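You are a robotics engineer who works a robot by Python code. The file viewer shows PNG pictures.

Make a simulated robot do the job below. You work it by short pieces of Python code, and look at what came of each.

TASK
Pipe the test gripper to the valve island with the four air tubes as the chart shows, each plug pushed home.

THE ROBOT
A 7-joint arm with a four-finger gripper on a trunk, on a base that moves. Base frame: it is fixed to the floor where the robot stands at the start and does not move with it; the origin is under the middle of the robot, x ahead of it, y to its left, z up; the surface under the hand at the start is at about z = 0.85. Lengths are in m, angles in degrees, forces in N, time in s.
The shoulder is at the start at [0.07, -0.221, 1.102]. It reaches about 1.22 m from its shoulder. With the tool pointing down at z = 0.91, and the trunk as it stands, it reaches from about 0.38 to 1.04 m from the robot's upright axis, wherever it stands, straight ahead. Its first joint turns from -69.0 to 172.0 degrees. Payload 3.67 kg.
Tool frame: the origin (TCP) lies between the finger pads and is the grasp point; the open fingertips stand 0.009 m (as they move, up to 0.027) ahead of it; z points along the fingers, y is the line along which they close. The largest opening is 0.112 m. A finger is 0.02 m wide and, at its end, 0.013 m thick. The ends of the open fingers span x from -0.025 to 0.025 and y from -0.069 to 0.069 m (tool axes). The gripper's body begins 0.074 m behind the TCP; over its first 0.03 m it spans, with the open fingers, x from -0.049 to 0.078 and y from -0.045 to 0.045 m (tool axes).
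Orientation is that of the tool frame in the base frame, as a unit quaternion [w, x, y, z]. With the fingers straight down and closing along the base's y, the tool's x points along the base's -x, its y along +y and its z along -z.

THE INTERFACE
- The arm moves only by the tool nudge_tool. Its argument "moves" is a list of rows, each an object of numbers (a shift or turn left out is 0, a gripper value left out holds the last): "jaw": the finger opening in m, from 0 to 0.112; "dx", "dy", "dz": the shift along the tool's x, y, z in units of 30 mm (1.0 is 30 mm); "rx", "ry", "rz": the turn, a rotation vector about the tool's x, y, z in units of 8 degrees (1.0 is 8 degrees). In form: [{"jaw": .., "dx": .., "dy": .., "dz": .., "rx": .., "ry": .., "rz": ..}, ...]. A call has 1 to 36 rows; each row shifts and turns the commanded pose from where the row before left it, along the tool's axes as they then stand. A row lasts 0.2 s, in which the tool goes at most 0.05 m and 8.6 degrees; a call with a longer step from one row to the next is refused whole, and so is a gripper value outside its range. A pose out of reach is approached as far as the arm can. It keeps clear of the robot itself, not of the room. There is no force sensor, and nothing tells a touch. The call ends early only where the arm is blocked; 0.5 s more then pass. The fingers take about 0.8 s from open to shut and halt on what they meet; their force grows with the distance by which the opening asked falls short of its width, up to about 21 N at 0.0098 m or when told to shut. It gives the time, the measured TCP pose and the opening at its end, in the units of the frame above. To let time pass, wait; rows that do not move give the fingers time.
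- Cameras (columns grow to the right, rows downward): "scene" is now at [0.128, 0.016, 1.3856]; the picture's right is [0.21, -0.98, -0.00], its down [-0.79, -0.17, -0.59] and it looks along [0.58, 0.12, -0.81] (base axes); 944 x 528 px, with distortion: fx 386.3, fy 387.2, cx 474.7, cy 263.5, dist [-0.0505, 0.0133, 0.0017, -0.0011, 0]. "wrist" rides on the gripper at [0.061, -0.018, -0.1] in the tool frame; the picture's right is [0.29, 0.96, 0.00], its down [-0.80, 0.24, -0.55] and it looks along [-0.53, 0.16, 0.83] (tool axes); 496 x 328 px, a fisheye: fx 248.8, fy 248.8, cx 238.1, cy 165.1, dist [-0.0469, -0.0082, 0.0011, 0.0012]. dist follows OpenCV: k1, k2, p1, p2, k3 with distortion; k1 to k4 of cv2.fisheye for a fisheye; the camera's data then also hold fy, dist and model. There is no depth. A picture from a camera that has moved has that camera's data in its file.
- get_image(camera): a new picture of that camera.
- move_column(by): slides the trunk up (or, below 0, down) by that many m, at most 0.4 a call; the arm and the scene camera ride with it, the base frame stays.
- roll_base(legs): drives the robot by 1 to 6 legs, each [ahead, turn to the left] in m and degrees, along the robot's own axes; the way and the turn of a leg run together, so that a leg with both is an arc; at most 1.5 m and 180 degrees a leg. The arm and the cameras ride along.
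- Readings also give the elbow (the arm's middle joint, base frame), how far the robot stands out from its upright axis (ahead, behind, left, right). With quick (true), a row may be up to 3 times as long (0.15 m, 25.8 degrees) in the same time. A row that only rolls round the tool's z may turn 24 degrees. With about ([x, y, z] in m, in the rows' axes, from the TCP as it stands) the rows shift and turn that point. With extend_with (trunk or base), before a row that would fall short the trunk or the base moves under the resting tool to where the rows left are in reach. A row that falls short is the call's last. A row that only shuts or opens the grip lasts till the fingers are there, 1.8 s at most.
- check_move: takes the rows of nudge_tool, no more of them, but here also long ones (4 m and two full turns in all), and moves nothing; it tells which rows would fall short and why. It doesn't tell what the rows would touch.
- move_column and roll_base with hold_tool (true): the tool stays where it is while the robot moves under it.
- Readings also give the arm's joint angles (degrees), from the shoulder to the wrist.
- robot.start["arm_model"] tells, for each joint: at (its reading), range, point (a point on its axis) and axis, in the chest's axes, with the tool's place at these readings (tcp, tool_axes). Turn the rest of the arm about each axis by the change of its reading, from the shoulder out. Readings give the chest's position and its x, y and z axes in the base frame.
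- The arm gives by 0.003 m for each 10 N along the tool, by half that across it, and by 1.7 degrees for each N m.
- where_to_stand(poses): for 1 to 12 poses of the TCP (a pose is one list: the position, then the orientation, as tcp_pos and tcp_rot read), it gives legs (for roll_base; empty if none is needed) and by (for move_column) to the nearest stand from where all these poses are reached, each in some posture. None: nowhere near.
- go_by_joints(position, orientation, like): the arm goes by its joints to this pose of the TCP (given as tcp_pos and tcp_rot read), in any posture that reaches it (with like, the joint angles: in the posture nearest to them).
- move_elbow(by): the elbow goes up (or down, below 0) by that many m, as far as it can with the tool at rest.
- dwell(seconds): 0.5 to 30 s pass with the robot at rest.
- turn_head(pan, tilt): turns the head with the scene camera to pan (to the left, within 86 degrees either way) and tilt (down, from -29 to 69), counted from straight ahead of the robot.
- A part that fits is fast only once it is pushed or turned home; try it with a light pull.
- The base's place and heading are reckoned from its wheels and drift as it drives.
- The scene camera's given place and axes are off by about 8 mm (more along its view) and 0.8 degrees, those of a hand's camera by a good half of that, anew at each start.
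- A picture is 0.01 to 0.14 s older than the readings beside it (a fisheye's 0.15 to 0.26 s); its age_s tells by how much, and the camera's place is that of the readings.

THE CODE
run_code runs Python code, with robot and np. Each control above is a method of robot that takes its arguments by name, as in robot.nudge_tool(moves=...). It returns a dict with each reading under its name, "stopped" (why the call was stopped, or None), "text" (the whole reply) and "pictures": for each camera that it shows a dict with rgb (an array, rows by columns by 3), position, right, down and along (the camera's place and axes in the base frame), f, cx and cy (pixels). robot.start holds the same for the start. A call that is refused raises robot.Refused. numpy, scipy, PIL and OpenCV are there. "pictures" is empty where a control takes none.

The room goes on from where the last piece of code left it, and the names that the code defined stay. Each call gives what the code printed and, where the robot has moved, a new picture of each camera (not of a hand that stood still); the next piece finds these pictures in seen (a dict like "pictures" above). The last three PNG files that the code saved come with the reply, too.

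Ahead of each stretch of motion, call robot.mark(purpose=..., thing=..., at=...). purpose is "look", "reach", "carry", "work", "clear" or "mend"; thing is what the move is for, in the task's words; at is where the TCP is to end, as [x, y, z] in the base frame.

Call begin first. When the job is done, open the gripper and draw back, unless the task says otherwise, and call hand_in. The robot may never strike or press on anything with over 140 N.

Request:
begin()

```text
The code runs in /workdir/runs/start0.
t: 0.0
tcp_pos: [0.5356, 0.0397, 1.1818]
tcp_rot: [0.0, -0.001, 1.0, 0.0]
opening: 0.1121
joint angles: [135.7, 26.8, 75.5, 113.0, 130.4, 82.9, -101.8]
elbow: [0.4116, -0.4275, 1.4407]
trunk travel left (down, up): [-0.55, 0.29]
robot x, y, heading: [-0.0019, -0.0033, 0.0]
stands out: [0.588, 0.28, 0.3, 0.506]
chest position: [-0.0008, -0.0008, 1.1011]
chest axes: [[1.0, 0.0, -0.0002], [0.0, 1.0, 0.0003], [0.0002, -0.0003, 1.0]]
head pan, tilt: [11.9, 53.8]
at 0 s; pictures: scene, wrist
```

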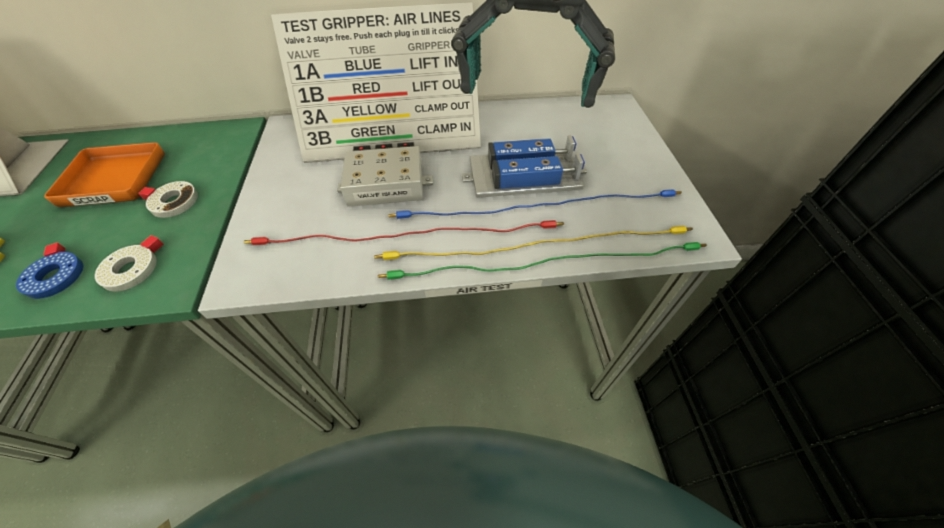

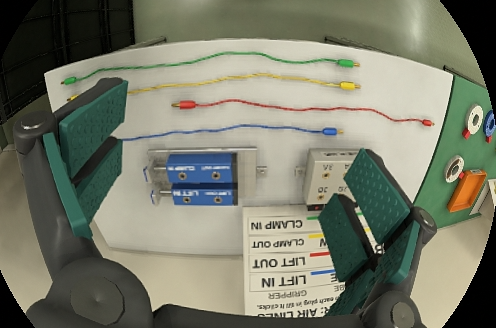

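```python
import numpy as np, cv2
from PIL import Image
s=robot.start
print(s.keys())
for k,v in s.items():
    if k not in('pictures',): print(k, v)
for c,p in s['pictures'].items():
    print(c,{k:(v if k!='rgb' else v.shape) for k,v in p.items()})
sc=s['pictures']['scene']['rgb']; wr=s['pictures']['wrist']['rgb']
def crop(im,x0,y0,x1,y1,k,name):
    c=cv2.resize(np.ascontiguousarray(im[y0:y1,x0:x1]),None,fx=k,fy=k,interpolation=cv2.INTER_CUBIC)
    Image.fromarray(c).save(name)
crop(sc,260,0,620,215,4,'a.png')
crop(sc,230,170,730,300,3,'b.png')
crop(wr,40,30,460,328,3,'c.png')
```

```text
dict_keys(['stopped', 'text', 't', 'tcp_pos', 'tcp_rot', 'opening', 'joint angles', 'elbow', 'trunk travel left (down, up)', 'robot x, y, heading', 'stands out', 'chest position', 'chest axes', 'head pan, tilt', 'pictures', 'arm_model'])
stopped None
text t: 0.0
tcp_pos: [0.5356, 0.0397, 1.1818]
tcp_rot: [0.0, -0.001, 1.0, 0.0]
opening: 0.1121
joint angles: [135.7, 26.8, 75.5, 113.0, 130.4, 82.9, -101.8]
elbow: [0.4116, -0.4275, 1.4407]
trunk travel left (down, up): [-0.55, 0.29]
robot x, y, heading: [-0.0019, -0.0033, 0.0]
stands out: [0.588, 0.28, 0.3, 0.506]
chest position: [-0.0008, -0.0008, 1.1011]
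chest axes: [[1.0, 0.0, -0.0002], [0.0, 1.0, 0.0003], [0.0002, -0.0003, 1.0]]
head pan, tilt: [11.9, 53.8]
t 0.0
tcp_pos [0.5356, 0.0397, 1.1818]
tcp_rot [0.0, -0.001, 1.0, 0.0]
opening 0.1121
joint angles [135.7, 26.8, 75.5, 113.0, 130.4, 82.9, -101.8]
elbow [0.4116, -0.4275, 1.4407]
trunk travel left (down, up) [-0.55, 0.29]
robot x, y, heading [-0.0019, -0.0033, 0.0]
stands out [0.588, 0.28, 0.3, 0.506]
chest position [-0.0008, -0.0008, 1.1011]
chest axes [[1.0, 0.0, -0.0002], [0.0, 1.0, 0.0003], [0.0002, -0.0003, 1.0]]
head pan, tilt [11.9, 53.8]
arm_model {'at': [135.69, 26.77, 75.55, 112.99, 130.35, 82.89, -101.76], 'range': [[-66.0, 170.0], [-23.0, 147.0], [-147.0, 147.0], [2.0, 144.0], [-164.0, 164.0], [-115.0, 115.0], [-172.0, 172.0]], 'point': [[0.0698, -0.1358, 0.0001], [0.0698, -0.2212, 0.0002], [0.1671, -0.2914, 0.0999], [0.4118, -0.4236, 0.3375], [0.4706, -0.2772, 0.3421], [0.5363, 0.04, 0.302], [0.5362, 0.0401, 0.247]], 'axis': [[0.0, -1.0, 0.0003], [0.7156, -0.0002, -0.6985], [0.6236, -0.4502, 0.6391], [-0.6145, 0.223, 0.7567], [0.2013, 0.9718, -0.123], [-0.9792, 0.2029, 0.0007], [-0.0005, 0.0009, -1.0]], 'slides': [False, False, False, False, False, False, False], 'tcp': [0.5362, 0.0402, 0.0805], 'tool_axes': [[-1.0, -0.001, 0.0005], [-0.001, 1.0, 0.0009], [-0.0005, 0.0009, -1.0]]}
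scene {'position': array([0.128 , 0.016 , 1.3856]), 'right': array([ 2.067e-01, -9.784e-01, -3.000e-04]), 'down': array([-0.7894, -0.1666, -0.5908]), 'along': array([ 0.578 ,  0.1223, -0.8068]), 'f': 386.3, 'cx': 474.7, 'cy': 263.5, 'fy': 387.2, 'dist': array([-0.0505,  0.0133,  0.0017, -0.0011,  0.    ]), 'model': 'radial', 'age_s': 0.035, 'rgb': (528, 944, 3)}
wrist {'position': array([0.4751, 0.0222, 1.2816]), 'right': array([-0.2889,  0.9574,  0.0018]), 'down': array([0.7974, 0.2396, 0.5538]), 'along': array([ 0.5298,  0.1614, -0.8326]), 'f': 248.8, 'cx': 238.1, 'cy': 165.1, 'fy': 248.8, 'dist': array([-0.0469, -0.0082,  0.0011,  0.0012]), 'model': 'fisheye', 'age_s': 0.235, 'rgb': (328, 496, 3)}
at 0 s; pictures: a.png, b.png, c.png
```

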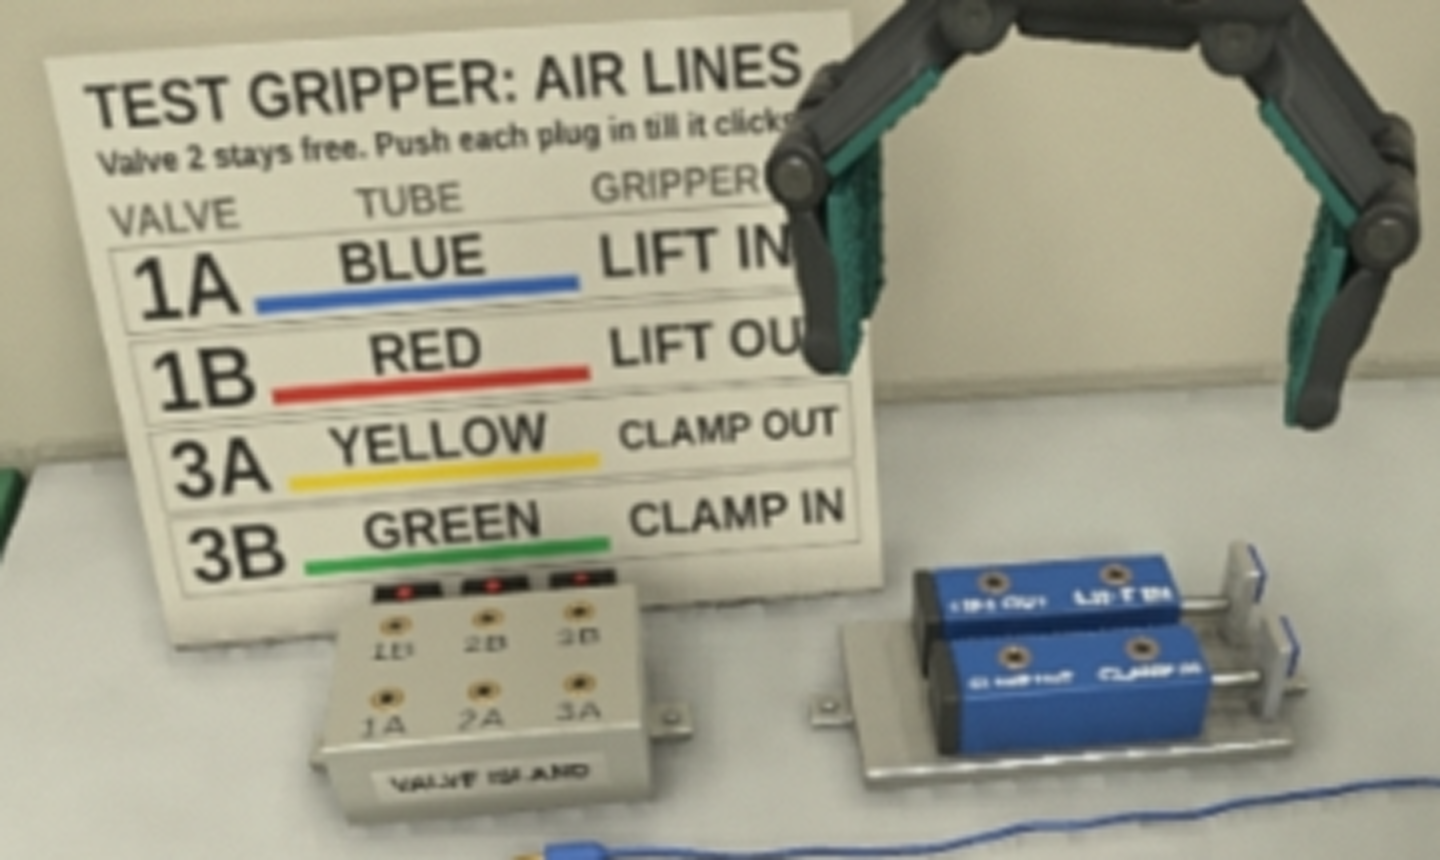

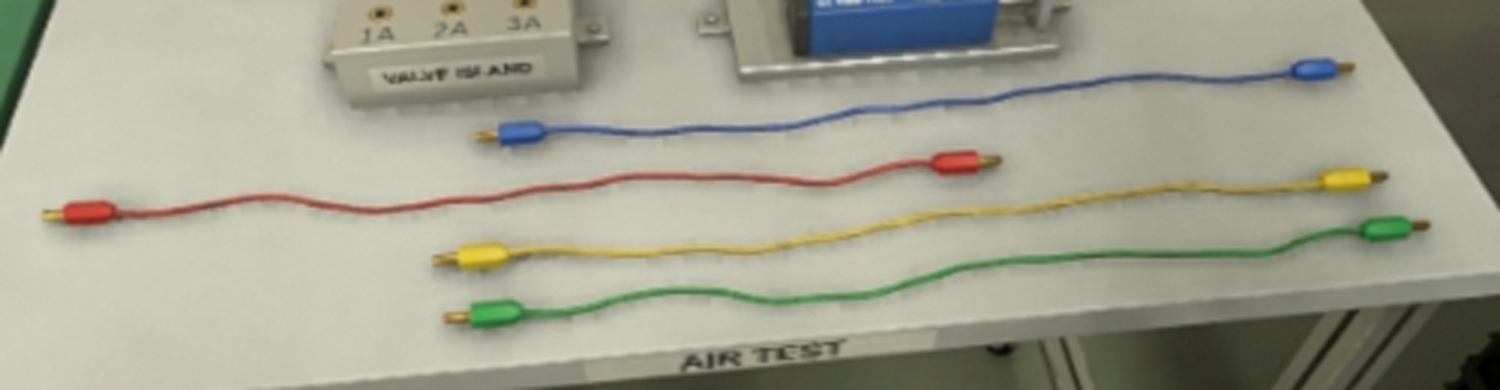

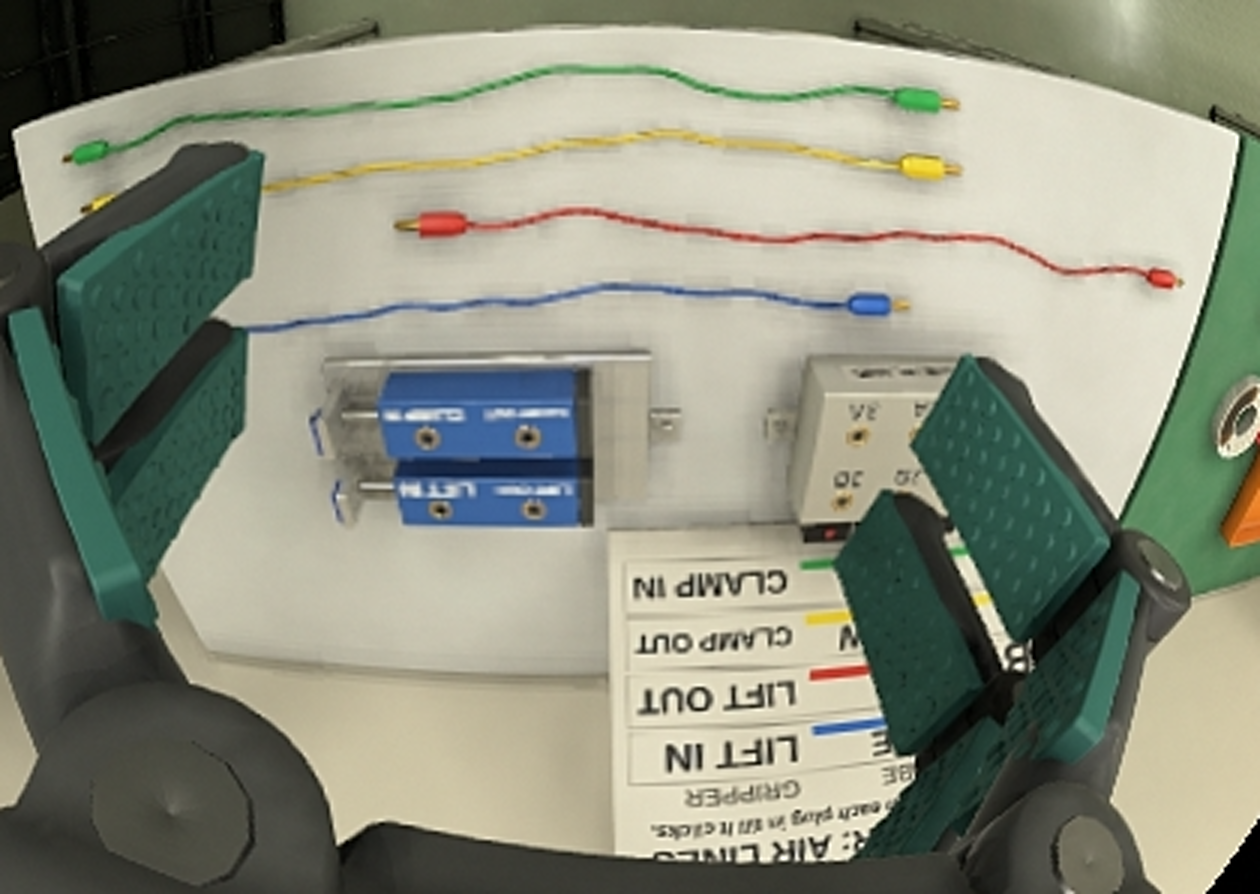

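```python
from scipy.spatial.transform import Rotation as Rot, Slerp
from scipy.optimize import least_squares
np.set_printoptions(precision=4,suppress=True,linewidth=160)
def q2R(q): return Rot.from_quat([q[1],q[2],q[3],q[0]]).as_matrix()
def R2q(R):
    q=Rot.from_matrix(R).as_quat(); return [q[3],q[0],q[1],q[2]]
def camR(p):
    M=np.stack([p['right'],p['down'],p['along']],1); U,_,Vt=np.linalg.svd(M); return U@Vt
def Kof(p): return np.array([[p['f'],0,p['cx']],[0,p['fy'],p['cy']],[0,0,1.]])
def ray_c(p,uv):
    uv=np.array(uv,float).reshape(-1,1,2)
    if p['model']=='fisheye': n=cv2.fisheye.undistortPoints(uv,Kof(p),np.array(p['dist'],float))
    else: n=cv2.undistortPointsIter(uv,Kof(p),np.array(p['dist'],float),None,None,(3,50,1e-10))
    n=n.reshape(-1,2); d=np.c_[n,np.ones(len(n))]; return d/np.linalg.norm(d,axis=1,keepdims=True)
def proj_c(p,Xc):
    Xc=np.atleast_2d(Xc); d=p['dist']
    if p['model']=='fisheye':
        r=np.hypot(Xc[:,0],Xc[:,1])+1e-12; th=np.arctan2(r,Xc[:,2])
        td=th*(1+d[0]*th**2+d[1]*th**4+d[2]*th**6+d[3]*th**8)
        x=td*Xc[:,0]/r; y=td*Xc[:,1]/r
    else:
        a=Xc[:,0]/Xc[:,2]; b=Xc[:,1]/Xc[:,2]; r2=a*a+b*b; k=1+d[0]*r2+d[1]*r2*r2+d[4]*r2**3
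        x=a*k+2*d[2]*a*b+d[3]*(r2+2*a*a); y=b*k+d[2]*(r2+2*b*b)+2*d[3]*a*b
    return np.c_[p['f']*x+p['cx'],p['fy']*y+p['cy']]
def proj(p,X): return proj_c(p,(np.atleast_2d(X)-p['position'])@camR(p))
def ray(p,uv): return (camR(p)@ray_c(p,uv).T).T
def onz(p,uv,z):
    d=ray(p,uv); return p['position']+d*((z-p['position'][2])/d[:,2:3])
def tri(obs):
    A=np.zeros((3,3));b=np.zeros(3)
    for p,uv in obs:
        d=ray(p,uv)[0]; M=np.eye(3)-np.outer(d,d); A+=M; b+=M@p['position']
    X=np.linalg.solve(A,b); return X,[ (proj(p,X)[0]-uv).round(1) for p,uv in obs]
S0=s['pictures']['scene'];W0=s['pictures']['wrist']
fa=lambda x,y:(260+(x+.5)/4-.5,(y+.5)/4-.5)
fb=lambda x,y:(230+(x+.5)/3-.5,170+(y+.5)/3-.5)
fc=lambda x,y:(40+(x+.5)/3-.5,30+(y+.5)/3-.5)
pairs={'3A':(fa(580,683),fc(857,436)),'3B':(fa(579,611),fc(842,501)),
'LO':(fa(993,581),fc(533,510)),'LI':(fa(1115,574),fc(440,510)),'CO':(fa(1014,657),fc(527,437)),'CI':(fa(1142,648),fc(427,438)),
'bL':(fb(521,133),fc(869,304)),'rL':(fb(88,212),fc(1160,278)),'rR':(fb(956,163),fc(442,224)),'yL':(fb(482,256),fc(922,167)),'gL':(fb(496,314),fc(918,100)),'gR':(fb(1386,228),fc(92,152))}
for k,(a,b) in pairs.items(): print(k,*tri([(S0,a),(W0,b)]))
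for k,uv in {'1A':fa(386,698),'1B':fa(396,625),'2A':fa(483,690),'2B':fa(487,618),'3A':fa(580,683),'3B':fa(579,611)}.items(): print(k,onz(S0,uv,0.9))
for k,uv in {'FL':(199,309),'FR':(741,260),'BR':(631,94),'BL':(267,117),'chartL':fa(172,648),'chartR':fa(882,586)}.items(): print(k,onz(S0,uv,0.85))
for k,a,b,c in [('bL',(476,136),(499,135),(546,131)),('bR',(1354,67),(1336,68),(1292,71)),('rL',(42,215),(64,213),(116,212)),('rR',(1001,160),(978,162),(931,164)),('yL',(433,261),(457,258),(510,254)),('yR',(1388,177),(1370,178),(1322,181)),('gL',(444,318),(471,316),(524,312)),('gR',(1429,225),(1408,227),(1361,230))]:
    P=onz(S0,[fb(*a),fb(*b),fb(*c)],0.857); print(k,P.ravel(),np.linalg.norm(P[0]-P[1]).round(4),np.linalg.norm(P[1]-P[2]).round(4))
```

```text
3A [0.7111 0.2907 0.8595] [array([-1.6, -1.4]), array([-1.4, -1.3])]
3B [0.7733 0.3126 0.8552] [array([-1.5, -1.6]), array([-1.3, -1.4])]
LO [0.8733 0.0928 0.8306] [array([1. , 0.3]), array([0.9, 0.3])]
LI [0.8949 0.0219 0.8317] [array([2.1, 0.1]), array([1.9, 0.3])]
CO [0.7951 0.0698 0.842 ] [array([1.1, 0.2]), array([1. , 0.3])]
CI [0.8143 0.0006 0.8455] [array([ 2.1, -0. ]), array([2. , 0.2])]
bL [0.6262 0.2712 0.8198] [array([-1.4, -1. ]), array([-1.3, -1. ])]
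rL [0.4995 0.5184 0.8304] [array([-2.5, -2.4]), array([-1.5, -1.8])]
rR [ 0.6597 -0.0238  0.8182] [array([1.8, 0. ]), array([1.7, 0.2])]
yL [0.5172 0.2595 0.8269] [array([-1.8, -1.2]), array([-1.6, -1.1])]
gL [0.4757 0.2358 0.8303] [array([-1.9, -1.1]), array([-1.7, -1.1])]
gR [ 0.6464 -0.2913  0.8413] [array([ 3.8, -1.7]), array([ 2.8, -1.1])]
1A [[0.6344 0.3523 0.9   ]]
1B [[0.6864 0.3686 0.9   ]]
2A [[0.6489 0.309  0.9   ]]
2B [[0.7003 0.3261 0.9   ]]
3A [[0.6629 0.2654 0.9   ]]
3B [[0.7146 0.2829 0.9   ]]
FL [[0.3316 0.5141 0.85  ]]
FR [[ 0.6175 -0.3633  0.85  ]]
BR [[ 1.1307 -0.1885  0.85  ]]
BL [[0.8416 0.686  0.85  ]]
chartL [[0.7021 0.5178 0.85  ]]
chartR [[0.8304 0.1521 0.85  ]]
bL [0.5834 0.2777 0.857  0.5871 0.2639 0.857  0.5963 0.2361 0.857 ] 0.0143 0.0293
bR [ 0.7657 -0.2714  0.857   0.7619 -0.2592  0.857   0.7523 -0.2296  0.857 ] 0.0128 0.0312
rL [0.4697 0.5134 0.857  0.4738 0.5009 0.857  0.4809 0.4699 0.857 ] 0.0131 0.0318
rR [ 0.631  -0.0448  0.857   0.6263 -0.031   0.857   0.6186 -0.0029  0.857 ] 0.0145 0.0292
yL [0.4852 0.269  0.857  0.4901 0.2561 0.857  0.4991 0.2271 0.857 ] 0.0137 0.0304
yR [ 0.6683 -0.2815  0.857   0.665  -0.2702  0.857   0.656  -0.2402  0.857 ] 0.0118 0.0313
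gL [0.449  0.2488 0.857  0.4534 0.2345 0.857  0.462  0.2065 0.857 ] 0.0149 0.0293
gR [ 0.6338 -0.3013  0.857   0.6295 -0.2884  0.857   0.6209 -0.2599  0.857 ] 0.0136 0.0298
at 0 s; pictures: none, as the robot has not moved
```

```python
AM=s['arm_model']; q0=np.array(AM['at']); PT=np.array(AM['point']); AX=np.array(AM['axis']); AX/=np.linalg.norm(AX,axis=1,keepdims=True); RNG=np.array(AM['range'])
chest=np.array(s['chest position']); TA=np.array(AM['tool_axes']).T
def fk(q,ch=None):
    ch=chest if ch is None else ch
    R=np.eye(3);t=np.zeros(3);pts=[]
    for i in range(7):
        pts.append(R@PT[i]+t+ch)
        Ri=Rot.from_rotvec(AX[i]*np.radians(q[i]-q0[i])).as_matrix()
        t=t+R@(PT[i]-Ri@PT[i]); R=R@Ri
    return R@np.array(AM['tcp'])+t+ch,R@TA,np.array(pts)
def ik(p,R,qi,ez=None):
    def f(q):
        P,Rr,pts=fk(q)
        r=np.r_[(P-p)*100,Rot.from_matrix(Rr@R.T).as_rotvec()*20,(q-qi)*1e-4]
        if ez is not None: r=np.r_[r,(pts[3][2]-ez)*3]
        return r
    r=least_squares(f,np.clip(qi,RNG[:,0]+.1,RNG[:,1]-.1),bounds=(RNG[:,0],RNG[:,1]))
    return r.x,np.linalg.norm(r.fun[:6]),fk(r.x)[2][3]
def hd(a): a=np.radians(a); return np.array([np.cos(a),np.sin(a),0.])
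def Rdown(hx):
    x=hd(hx);z=np.array([0,0,-1.]);return np.stack([x,np.cross(z,x),z],1)
def Rins(psi,tilt=0):
    z=hd(psi);x=np.array([0,0,1.]);R=np.stack([x,np.cross(z,x),z],1)
    return R@Rot.from_euler('y',-tilt,degrees=True).as_matrix()
for ez in (1.44,1.3,1.15):
    print('elbow z',ez)
    for nm,p,R,qi in [('rR',(0.622,-0.017,0.88),Rdown(108),[135,27,75,113,130,83,-30]),('bR',(0.757,-0.244,0.88),Rdown(108),[135,27,75,113,130,83,-30]),
                ('rL',(0.477,0.485,0.88),Rdown(-72),[135,27,75,113,130,83,130]),('gL',(0.458,0.22,0.88),Rdown(-72),[135,27,75,113,130,83,130]),
                ('LO',(0.78,0.075,0.925),Rins(18),[135,27,75,113,40,83,100]),('CI',(0.74,0.0,0.925),Rins(18),[135,27,75,113,40,83,100]),('1B',(0.67,0.365,0.925),Rins(18),[135,27,75,113,40,83,100])]:
        q,e,el=ik(np.array(p),R,np.array(qi,float),ez); print(nm,q.round(0),round(e,3),el)
```

```text
elbow z 1.44
rR [135.  13.  36. 116. 126.  43. -42.] 0.0 [ 0.4541 -0.3151  1.44  ]
bR [137.  17.  13. 102. 147.  42. -84.] 0.0 [ 0.4377 -0.3672  1.4399]
rL [104. -23.  79.  80. 106.  76. 172.] 0.155 [0.5222 0.0143 1.2036]
gL [134.  -8.  56. 117. 126.  43. 166.] 0.0 [ 0.4525 -0.1223  1.44  ]
LO [129. -13.  19. 118.   4.  81. 172.] 0.006 [ 0.4842 -0.0924  1.3885]
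CI [129.  -7.  16. 127.  -2.  87. 172.] 0.005 [ 0.4912 -0.149   1.3982]
1B [119. -23.  48. 104.  22.  87. 145.] 0.023 [0.4895 0.0062 1.3083]
elbow z 1.3
rR [117.  28.  59. 116. 105.  64. -30.] 0.0 [ 0.4998 -0.438   1.3   ]
bR [122.  40.  44. 102. 111.  64. -61.] 0.0 [ 0.4323 -0.5386  1.3   ]
rL [103. -23.  80.  80. 105.  77. 172.] 0.072 [0.5236 0.0144 1.1973]
gL [127.  -4.  61. 117. 117.  50. 172.] 0.042 [ 0.4931 -0.158   1.3975]
LO [116.  10.  38. 118.  -6.  80. 143.] 0.0 [ 0.5454 -0.2945  1.3   ]
CI [117.  19.  35. 127. -13.  83. 142.] 0.0 [ 0.5275 -0.3704  1.3   ]
1B [118. -22.  49. 104.  21.  87. 143.] 0.0 [ 0.4982 -0.0029  1.3   ]
elbow z 1.15
rR [ 97.  34.  82. 116.  93.  84. -26.] 0.0 [ 0.5169 -0.4841  1.15  ]
bR [ 99.  50.  78. 102.  95.  84. -57.] 0.0 [ 0.4306 -0.5943  1.15  ]
rL [102. -23.  81.  79. 104.  78. 172.] 0.041 [0.5251 0.0143 1.1898]
gL [126.  -3.  61. 116. 117.  50. 172.] 0.108 [ 0.4956 -0.1602  1.3944]
LO [ 98.  26.  59. 118. -14.  76. 118.] 0.0 [ 0.5493 -0.4186  1.15  ]
CI [ 99.  35.  57. 127. -19.  76. 118.] 0.0 [ 0.5112 -0.4937  1.15  ]
1B [ 97.  -8.  64. 104.   2.  93. 118.] 0.0 [ 0.5764 -0.1127  1.15  ]
at 0 s; pictures: none, as the robot has not moved
```

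```python
print('crate floor',onz(S0,[(637,380),(680,527)],0.0)); print('crate edge',[onz(S0,(943,55),z) for z in (0.8,1.0,1.2)])
print('legs',onz(S0,[(597,398),(352,425),(325,430),(165,524)],0.0))
TH=18.
def fkfast(q):
    R=np.eye(3);t=np.zeros(3);pts=[]
    for i in range(7):
        pts.append(R@PT[i]+t); a=AX[i]; an=np.radians(q[i]-q0[i]); K=np.array([[0,-a[2],a[1]],[a[2],0,-a[0]],[-a[1],a[0],0]])
        Ri=np.eye(3)+np.sin(an)*K+(1-np.cos(an))*K@K
        t=t+R@(PT[i]-Ri@PT[i]); R=R@Ri
    return R@np.array(AM['tcp'])+t,R@TA,pts
def bestq(p,R,qi):
    mid=RNG.mean(1);half=(RNG[:,1]-RNG[:,0])/2
    def f(q):
        P,Rr,pts=fkfast(q); m=half-np.abs(q-mid)
        return np.r_[(P-p)*300,cv2.Rodrigues(Rr@R.T)[0].ravel()*60,0.05*np.exp(-m/12)]
    r=least_squares(f,qi,max_nfev=60); q=r.x
    return q,(half-np.abs(q-mid)).min(),fkfast(q)[2][3]
T=[('rR',(0.622,-0.017,0.88),Rdown(108),[135,27,75,113,130,83,-30]),('bR',(0.757,-0.244,0.88),Rdown(108),[135,27,75,113,130,83,-30]),('gR',(0.625,-0.274,0.88),Rdown(108),[135,27,75,113,130,83,-30]),
   ('rL',(0.477,0.485,0.88),Rdown(-72),[135,0,50,100,130,60,150]),('gL',(0.458,0.22,0.88),Rdown(-72),[135,0,50,113,130,50,150]),
   ('LO',(0.78,0.075,0.925),Rins(18),[100,27,60,113,0,80,120]),('CI',(0.74,0.0,0.925),Rins(18),[100,27,60,113,0,80,120]),('1B',(0.67,0.365,0.925),Rins(18),[100,0,60,113,0,80,120])]
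for bx,by,bh in [(0,0,0),(0,0,20),(-0.1,-0.02,20),(-0.05,0.15,18),(-0.08,0.25,18),(-0.15,0.2,18)]:
    Rb=Rot.from_euler('z',bh,degrees=True).as_matrix(); print(bx,by,bh)
    for nm,p,R,qi in T:
        q,m,el=bestq(Rb.T@(np.array(p)-[bx,by,1.101]),Rb.T@R,np.array(qi,float)); print('  ',nm,q.round(0),round(m),(Rb@el+[bx,by,1.101]).round(2))
```

```text
crate floor [[ 0.726  -0.4685  0.    ]
 [ 0.2852 -0.5873  0.    ]]
crate edge [array([[ 1.7434, -1.2776,  0.8   ]]), array([[ 1.1917, -0.8358,  1.    ]]), array([[ 0.64 , -0.394,  1.2  ]])]
legs [[ 0.6301 -0.3246  0.    ]
 [ 0.3632  0.4965  0.    ]
 [ 0.3276  0.5809  0.    ]
 [-0.0352  0.9481  0.    ]]
0 0 0
   rR [116.  28.  59. 117. 105.  65. -29.] 27 [ 0.5  -0.44  1.3 ]
   bR [120.  42.  48. 102. 109.  67. -60.] 42 [ 0.43 -0.55  1.28]
   gR [124.  56.  49. 121. 100.  70. -51.] 23 [ 0.35 -0.63  1.26]
   rL [109. -24.  75.  80. 112.  72. 170.] -1 [0.51 0.02 1.24]
   gL [140. -12.  52. 117. 137.  36. 158.] 11 [ 0.41 -0.08  1.47]
   LO [ 75.  32.  85. 118. -19.  69.  96.] 26 [ 0.51 -0.47  0.98]
   CI [ 68.  42.  91. 127. -22.  67.  92.] 17 [ 0.45 -0.54  0.95]
   1B [ 89.  -5.  71. 104.  -5.  92. 108.] 18 [ 0.58 -0.14  1.08]
0 0 20
   rR [123.  54.  50. 128.  99.  70. -23.] 16 [ 0.55 -0.46  1.26]
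   bR [129.  75.  45. 112.  96.  80. -55.] 32 [ 0.44 -0.6   1.18]
   gR [162.  31. -20. 130. 133.  29. -75.] 8 [ 0.39 -0.39  1.51]
   rL [130. -15.  48.  92. 142.  49. 162.] 8 [0.46 0.11 1.4 ]
   gL [147.  -4.  35. 127. 145.  27. 156.] 16 [ 0.41 -0.02  1.52]
   LO [ 88.  54.  68. 129. -19.  79. 108.] 15 [ 0.59 -0.45  1.08]
   CI [ 63.  66.  93. 136. -25.  73.  97.] 8 [ 0.5  -0.54  1.  ]
   1B [113.   0.  45. 115.  18.  98. 140.] 17 [0.59 0.   1.28]
-0.1 -0.02 20
   rR [122.  48.  49. 114. 104.  68. -33.] 30 [ 0.47 -0.44  1.27]
   bR [ 67.  67. 120.  97.  82. 100. -61.] 15 [ 0.41 -0.57  1.03]
   gR [130.  79.  46. 117.  94.  82. -53.] 27 [ 0.32 -0.64  1.16]
   rL [120. -11.  50.  80. 134.  58. 158.] 12 [0.42 0.07 1.33]
   gL [139.   2.  33. 116. 140.  36. 152.] 20 [ 0.38 -0.07  1.47]
   LO [ 86.  52.  74. 116. -18.  69. 107.] 28 [ 0.5  -0.45  1.06]
   CI [ 73.  62.  87. 124. -21.  66. 101.] 20 [ 0.44 -0.53  1.02]
   1B [ 94.  16.  66. 104.  -2.  90. 114.] 25 [ 0.56 -0.13  1.12]
-0.05 0.15 18
   rR [ 70.  73. 113. 124.  87.  96. -40.] 19 [ 0.41 -0.44  1.05]
   bR [130.  79.  44.  99.  96.  83. -73.] 32 [ 0.35 -0.49  1.16]
   gR [ 70.  97. 108. 117.  91.  87. -70.] 27 [ 0.22 -0.54  1.12]
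   rL [136.  -6.  41. 107. 142.  40. 156.] 16 [0.42 0.16 1.45]
   gL [149.   7.  23. 135. 136.  24. 148.] 9 [0.38 0.01 1.53]
   LO [ 99.  68.  56. 126. -25.  63. 116.] 18 [ 0.44 -0.42  1.12]
   CI [121.  74.  30. 131. -32.  61. 122.] 13 [ 0.38 -0.46  1.16]
   1B [108.  22.  47. 124.  -1.  96. 129.] 19 [ 0.59 -0.06  1.23]
-0.08 0.25 18
   rR [130.  79.  46. 119.  94.  82. -53.] 25 [ 0.32 -0.38  1.16]
   bR [130.  82.  45.  89.  96.  84. -85.] 31 [ 0.3  -0.4   1.15]
   gR [135. 101.  53. 106.  84.  99. -83.] 16 [ 0.18 -0.44  1.03]
   rL [139.   1.  35. 115. 140.  36. 152.] 20 [0.4  0.19 1.47]
   gL [151.  17.  13. 137. 126.  27. 144.] 7 [0.36 0.01 1.52]
   LO [ 85.  80.  73. 122. -30.  47. 115.] 22 [ 0.33 -0.38  1.08]
   CI [150.  66.  -7. 126. -42.  58. 145.] 18 [ 0.33 -0.35  1.26]
   1B [119.  24.  30. 129.  -4.  92. 142.] 15 [0.53 0.01 1.31]
-0.15 0.2 18
   rR [113.  71.  62. 109.  95.  82. -53.] 33 [ 0.32 -0.38  1.17]
   bR [128.  68.  37.  80. 106.  76. -87.] 39 [ 0.31 -0.38  1.21]
   gR [119.  89.  61. 100.  90.  90. -80.] 25 [ 0.19 -0.47  1.1 ]
   rL [131.   2.  38. 103. 136.  45. 150.] 22 [0.38 0.14 1.42]
   gL [144.  20.  20. 126. 127.  35. 143.] 18 [ 0.33 -0.05  1.48]
   LO [ 79.  71.  82. 113. -26.  46. 112.] 31 [ 0.32 -0.38  1.06]
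   CI [ 79.  81.  80. 118. -31.  42. 116.] 26 [ 0.25 -0.43  1.07]
   1B [117.  21.  33. 118.  -1.  84. 142.] 26 [ 0.47 -0.01  1.3 ]
at 0 s; pictures: none, as the robot has not moved
```

```python
S0b=[robot.get_image(camera='scene')['pictures']['scene'] for _ in range(6)]
W0b=[robot.get_image(camera='wrist')['pictures']['wrist'] for _ in range(6)]
robot.mark(purpose='look',thing='floor left of the robot, before moving to the table',at=s['tcp_pos'])
r=robot.turn_head(pan=86,tilt=40); print(r['text'])
```

```text
t: 1.9
tcp_pos: [0.5356, 0.0397, 1.1818]
tcp_rot: [0.0, -0.001, 1.0, 0.0]
opening: 0.1121
joint angles: [135.7, 26.8, 75.6, 113.0, 130.4, 82.9, -101.8]
elbow: [0.4116, -0.4275, 1.4407]
trunk travel left (down, up): [-0.55, 0.29]
robot x, y, heading: [-0.0019, -0.0033, 0.0]
stands out: [0.588, 0.28, 0.3, 0.506]
chest position: [-0.0008, -0.0008, 1.1011]
chest axes: [[1.0, 0.0, -0.0002], [0.0, 1.0, 0.0003], [0.0002, -0.0003, 1.0]]
head pan, tilt: [85.8, 39.9]
at 2 s; pictures: scene, wrist
```

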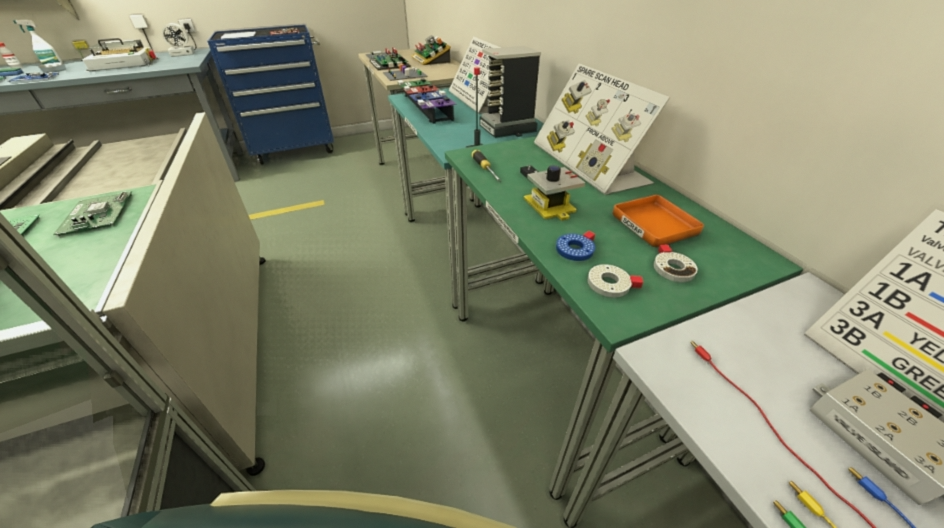

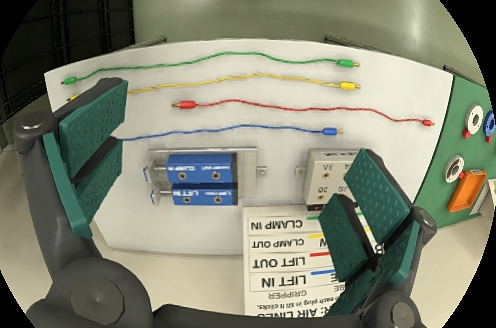

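```python
S1=seen['scene']; print({k:v for k,v in S1.items() if k!='rgb'})
def uvz(P):
    P=np.atleast_2d(P); return np.c_[P@hd(TH),P@hd(TH+90),P[:,2]]
print('wheel',onz(S1,[(256,472),(262,263)],0.0), uvz(onz(S1,[(256,472),(262,263)],0.0)))
for z in (0.7,0.8,0.9,1.0): print(z,uvz(onz(S1,[(122,305),(204,113)],z)).ravel())
print('cart bottom',uvz(onz(S1,[(255,462),(259,243)],0.08)))
for z in (0,0.2,0.4,0.6,0.8,1.0,1.1,1.2): print('post',z,uvz(onz(S1,[(265,497),(170,400),(0,215)],z)).ravel())
print('table',uvz(onz(S1,[(614,351),(445,152),(806,272),(702,352),(857,476),(802,495),(786,512)],0.853)))
crop(S1['rgb'],0,180,400,528,3,'a.png')
```

```text
{'position': array([0.057 , 0.0924, 1.4066]), 'right': array([ 0.9974, -0.0725, -0.0002]), 'down': array([-0.0467, -0.6399, -0.767 ]), 'along': array([ 0.0555,  0.765 , -0.6416]), 'f': 386.3, 'cx': 474.7, 'cy': 263.5, 'fy': 387.2, 'dist': array([-0.0505,  0.0133,  0.0017, -0.0011,  0.    ]), 'model': 'radial', 'age_s': 0.034}
wheel [[-0.6674  0.6938  0.    ]
 [-1.043   1.865   0.    ]] [[-0.4204  0.8661  0.    ]
 [-0.4157  2.096   0.    ]]
0.7 [-0.5117  1.0457  0.7    -0.5112  2.6531  0.7   ]
0.8 [-0.4276  0.9076  0.8    -0.4272  2.2876  0.8   ]
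0.9 [-0.3434  0.7696  0.9    -0.3431  1.922   0.9   ]
1.0 [-0.2593  0.6315  1.     -0.259   1.5565  1.    ]
cart bottom [[-0.3955  0.857   0.08  ]
 [-0.4076  2.1845  0.08  ]]
post 0 [-0.3907  0.7682  0.     -0.7585  1.2974  0.     -2.1848  3.3998  0.    ]
post 0.2 [-0.3234  0.669   0.2    -0.6389  1.1229  0.2    -1.8624  2.9264  0.2   ]
post 0.4 [-0.2561  0.5697  0.4    -0.5193  0.9484  0.4    -1.54    2.453   0.4   ]
post 0.6 [-0.1888  0.4705  0.6    -0.3997  0.774   0.6    -1.2176  1.9795  0.6   ]
post 0.8 [-0.1214  0.3713  0.8    -0.28    0.5995  0.8    -0.8951  1.5061  0.8   ]
post 1.0 [-0.0541  0.272   1.     -0.1604  0.425   1.     -0.5727  1.0327  1.    ]
post 1.1 [-0.0204  0.2224  1.1    -0.1006  0.3377  1.1    -0.4115  0.796   1.1   ]
post 1.2 [ 0.0132  0.1728  1.2    -0.0408  0.2505  1.2    -0.2503  0.5593  1.2   ]
table [[0.4701 0.3672 0.853 ]
 [0.4626 1.2735 0.853 ]
 [1.0136 0.3754 0.853 ]
 [0.6154 0.3038 0.853 ]
 [0.6523 0.0595 0.853 ]
 [0.557  0.0741 0.853 ]
 [0.518  0.0689 0.853 ]]
at 2 s; pictures: a.png
```

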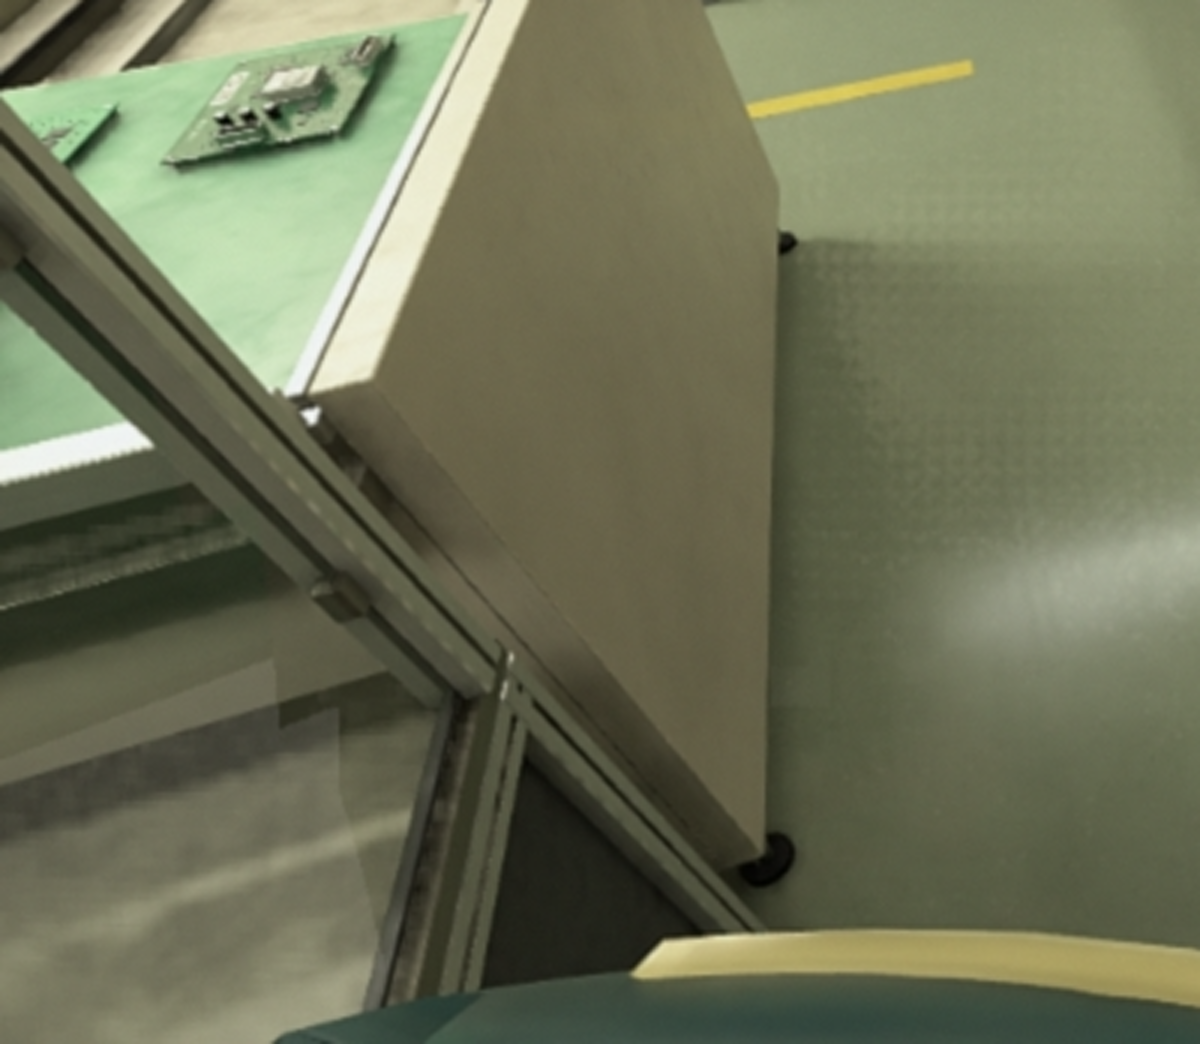

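```python
def B(u,v,z=0): return u*hd(TH)+v*hd(TH+90)+np.array([0,0,z])
T+= [('bL',(0.592,0.25,0.88),Rdown(-72),[135,0,50,113,130,50,150]),('1A',(0.62,0.35,0.925),Rins(18),[100,0,60,113,0,80,120])]
for bu,bv,bh,dz in [(0,0.22,18,0),(0,0.22,5,0),(0,0.28,0,0),(0,0.22,5,0.12),(0,0.28,0,0.12)]:
    bx,by,_=B(bu,bv)
    Rb=Rot.from_euler('z',bh,degrees=True).as_matrix(); print(bu,bv,bh,dz)
    for nm,p,R,qi in T:
        q,m,el=bestq(Rb.T@(np.array(p)-[bx,by,1.101+dz]),Rb.T@R,np.array(qi,float)); print('  ',nm,q.round(0),round(m),uvz(Rb@el+[bx,by,1.101+dz]).round(2))
```

```text
0 0.22 18 0
   rR [129.  75.  46. 121.  95.  80. -48.] 23 [[ 0.21 -0.5   1.18]]
   bR [130.  81.  45.  93.  95.  84. -80.] 31 [[ 0.17 -0.51  1.15]]
   gR [127. 100.  58. 110.  86.  96. -78.] 19 [[ 0.04 -0.52  1.05]]
   rL [137.  -2.  37. 112. 141.  38. 154.] 18 [[0.44 0.04 1.46]]
   gL [150.  12.  17. 137. 130.  25. 146.] 7 [[ 0.35 -0.1   1.53]]
   LO [ 92.  76.  64. 124. -28.  53. 114.] 20 [[ 0.23 -0.5   1.09]]
   CI [171. 110.  -4. 128. -20.  37.  86.] -1 [[ 0.08 -0.49  0.92]]
   1B [112.  27.  41. 127.  -4.  94. 133.] 17 [[ 0.52 -0.21  1.25]]
   bL [140.  22.  24. 119. 126.  41. 141.] 25 [[ 0.41 -0.18  1.45]]
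   1A [107.  31.  46. 133.  -8.  99. 126.] 11 [[ 0.52 -0.24  1.21]]
0 0.22 5 0
   rR [123.  53.  48. 115. 102.  69. -51.] 29 [[ 0.21 -0.47  1.26]]
   bR [119.  59.  47.  87. 106.  74. -82.] 41 [[ 0.18 -0.49  1.22]]
   gR [129.  75.  44. 106.  97.  80. -77.] 35 [[ 0.04 -0.53  1.18]]
   rL [131.  -8.  50. 105. 134.  45. 155.] 15 [[ 0.43 -0.    1.42]]
   gL [144.   8.  31. 130. 129.  31. 146.] 14 [[ 0.33 -0.14  1.5 ]]
   LO [ 80.  59.  81. 118. -25.  50. 107.] 26 [[ 0.21 -0.49  1.04]]
   CI [ 79.  69.  81. 123. -29.  45. 110.] 21 [[ 0.12 -0.52  1.05]]
   1B [ 78.  28.  81. 121. -18.  81.  97.] 23 [[ 0.42 -0.32  1.  ]]
   bL [131.  14.  38. 111. 125.  47. 140.] 32 [[ 0.39 -0.21  1.42]]
   1A [ 57.  29. 100. 127. -25.  80.  79.] 17 [[ 0.36 -0.32  0.85]]
0 0.28 0 0
   rR [122.  49.  48. 109. 105.  68. -59.] 35 [[ 0.18 -0.41  1.27]]
   bR [119.  50.  42.  78. 114.  71. -92.] 44 [[ 0.19 -0.41  1.25]]
   gR [124.  68.  47.  97. 101.  77. -85.] 38 [[ 0.04 -0.46  1.2 ]]
   rL [130.  -6.  51. 106. 130.  47. 153.] 17 [[0.41 0.   1.41]]
   gL [141.  13.  33. 128. 124.  36. 143.] 16 [[ 0.3  -0.15  1.48]]
   LO [ 80.  57.  82. 113. -27.  42. 110.] 31 [[ 0.16 -0.44  1.04]]
   CI [ 78.  66.  83. 117. -32.  37. 113.] 27 [[ 0.08 -0.46  1.05]]
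   1B [ 94.  25.  63. 120. -14.  79. 114.] 24 [[ 0.4  -0.28  1.12]]
   bL [127.  18.  43. 109. 120.  52. 137.] 35 [[ 0.35 -0.21  1.38]]
   1A [ 90.  28.  66. 126. -17.  83. 109.] 18 [[ 0.38 -0.3   1.09]]
0 0.22 5 0.12
   rR [104.  56.  58. 113.  89.  68. -47.] 31 [[ 0.23 -0.48  1.28]]
   bR [101.  61.  60.  86.  97.  70. -81.] 45 [[ 0.19 -0.5   1.26]]
   gR [118.  73.  42. 104.  93.  68. -76.] 40 [[ 0.07 -0.53  1.28]]
   rL [123. -14.  44. 103. 127.  37. 160.] 9 [[0.47 0.03 1.47]]
   gL [135.  -6.  21. 128. 126.  13. 149.] 16 [[ 0.41 -0.03  1.56]]
   LO [ 66.  56.  85. 112. -39.  49. 114.] 32 [[ 0.21 -0.48  1.09]]
   CI [ 62.  65.  87. 116. -44.  46. 118.] 28 [[ 0.13 -0.51  1.1 ]]
   1B [ 91.  17.  52. 114. -17.  89. 125.] 26 [[ 0.48 -0.25  1.21]]
   bL [124.   7.  30. 110. 122.  34. 143.] 29 [[ 0.44 -0.15  1.49]]
   1A [ 88.  20.  54. 120. -21.  93. 121.] 22 [[ 0.47 -0.27  1.18]]
0 0.28 0 0.12
   rR [112.  48.  46. 107.  97.  60. -56.] 37 [[ 0.22 -0.41  1.33]]
   bR [108.  50.  45.  76. 111.  63. -91.] 52 [[ 0.21 -0.42  1.3 ]]
   gR [117.  65.  40.  96. 100.  64. -84.] 48 [[ 0.07 -0.46  1.3 ]]
   rL [121. -11.  45. 104. 122.  39. 159.] 12 [[0.46 0.03 1.46]]
   gL [133.  -1.  22. 126. 120.  18. 147.] 18 [[ 0.39 -0.05  1.55]]
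   LO [ 79.  52.  69. 107. -42.  48. 126.] 37 [[ 0.2  -0.43  1.14]]
   CI [ 85.  59.  60. 110. -49.  47. 134.] 34 [[ 0.14 -0.45  1.18]]
   1B [ 80.  25.  65. 113. -26.  78. 113.] 31 [[ 0.39 -0.28  1.12]]
   bL [121.  11.  35. 107. 117.  40. 140.] 32 [[ 0.41 -0.17  1.46]]
   1A [ 94.  17.  47. 119. -20.  90. 128.] 25 [[ 0.44 -0.23  1.23]]
at 2 s; pictures: none, as the robot has not moved
```

```python
robot.mark(purpose='reach',thing='stand in front of the valve island, clear of the fence, for the air tubes',at=[0.45,0.305,1.18])
r=robot.roll_base(legs=[[0.08,108],[0.28,0],[-0.08,-108]]); print(r['text'])
r=robot.turn_head(pan=-12,tilt=40); print(r['text'])
```

```text
t: 13.0
tcp_pos: [0.4526, 0.3088, 1.1822]
tcp_rot: [0.001, -0.014, 1.0, 0.001]
opening: 0.1121
joint angles: [135.6, 26.8, 75.6, 113.0, 130.3, 82.9, -101.8]
elbow: [0.3438, -0.155, 1.4391]
trunk travel left (down, up): [-0.55, 0.29]
robot x, y, heading: [-0.085, 0.2576, 1.5]
stands out: [0.588, 0.28, 0.3, 0.506]
chest position: [-0.0837, 0.2566, 1.1012]
chest axes: [[0.9997, 0.0252, 0.0001], [-0.0252, 0.9997, 0.0003], [-0.0001, -0.0003, 1.0]]
head pan, tilt: [85.8, 39.9]
t: 15.1
tcp_pos: [0.4529, 0.3089, 1.1821]
tcp_rot: [0.0, -0.014, 1.0, 0.001]
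opening: 0.1121
joint angles: [135.6, 26.8, 75.6, 113.0, 130.3, 82.9, -101.8]
elbow: [0.3438, -0.155, 1.4391]
trunk travel left (down, up): [-0.55, 0.29]
robot x, y, heading: [-0.085, 0.2576, 1.5]
stands out: [0.588, 0.28, 0.3, 0.506]
chest position: [-0.0835, 0.2567, 1.1012]
chest axes: [[0.9997, 0.0253, -0.0002], [-0.0253, 0.9997, 0.0003], [0.0002, -0.0003, 1.0]]
head pan, tilt: [-12.1, 39.9]
at 15 s; pictures: scene, wrist
```

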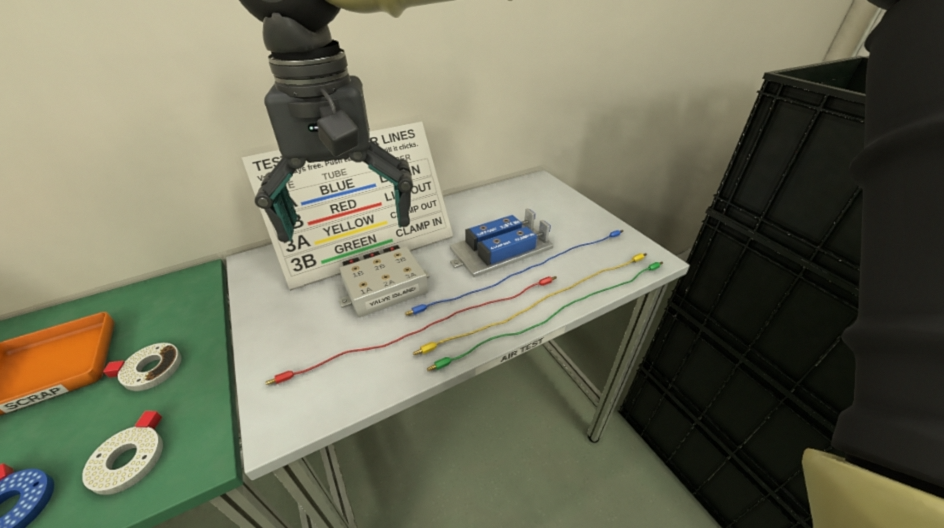

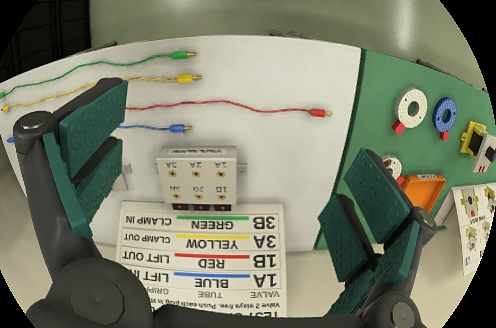

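```python
def avg(ps):
    p=dict(ps[-1]); p['f32']=np.mean([q['rgb'].astype(np.float32) for q in ps],0); p['rgb']=np.clip(p['f32']+.5,0,255).astype(np.uint8); return p
def snap(cam,n=5):
    rs=[robot.get_image(camera=cam) for _ in range(n)]
    p=avg([x['pictures'][cam] for x in rs]); p['cam']=cam; p['rd']={k:v for k,v in rs[-1].items() if k not in('pictures',)}; return p
V={}
V['S0']=avg(S0b);V['S0']['cam']='scene';V['W0']=avg(W0b);V['W0']['cam']='wrist';V['S1']=avg([S1]);V['S1']['cam']='scene'
V['S2']=snap('scene');V['W2']=snap('wrist')
print(V['W2']['rd']); print({k:v for k,v in V['W2'].items() if k not in('rgb','f32','rd')})
crop(V['S2']['rgb'],320,190,570,330,6,'a.png'); crop(V['W2']['rgb'],120,40,350,230,6,'b.png'); crop(V['S2']['rgb'],220,0,440,260,4,'c.png')
```

```text
{'stopped': None, 'text': 'taken', 'taken': ''}
{'position': array([0.3924, 0.2897, 1.2827]), 'right': array([-0.3139,  0.9495,  0.0005]), 'down': array([0.791 , 0.2613, 0.5533]), 'along': array([ 0.5252,  0.1741, -0.833 ]), 'f': 248.8, 'cx': 238.1, 'cy': 165.1, 'fy': 248.8, 'dist': array([-0.0469, -0.0082,  0.0011,  0.0012]), 'model': 'fisheye', 'age_s': 0.249, 'cam': 'wrist'}
at 15 s; pictures: a.png, b.png, c.png
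```

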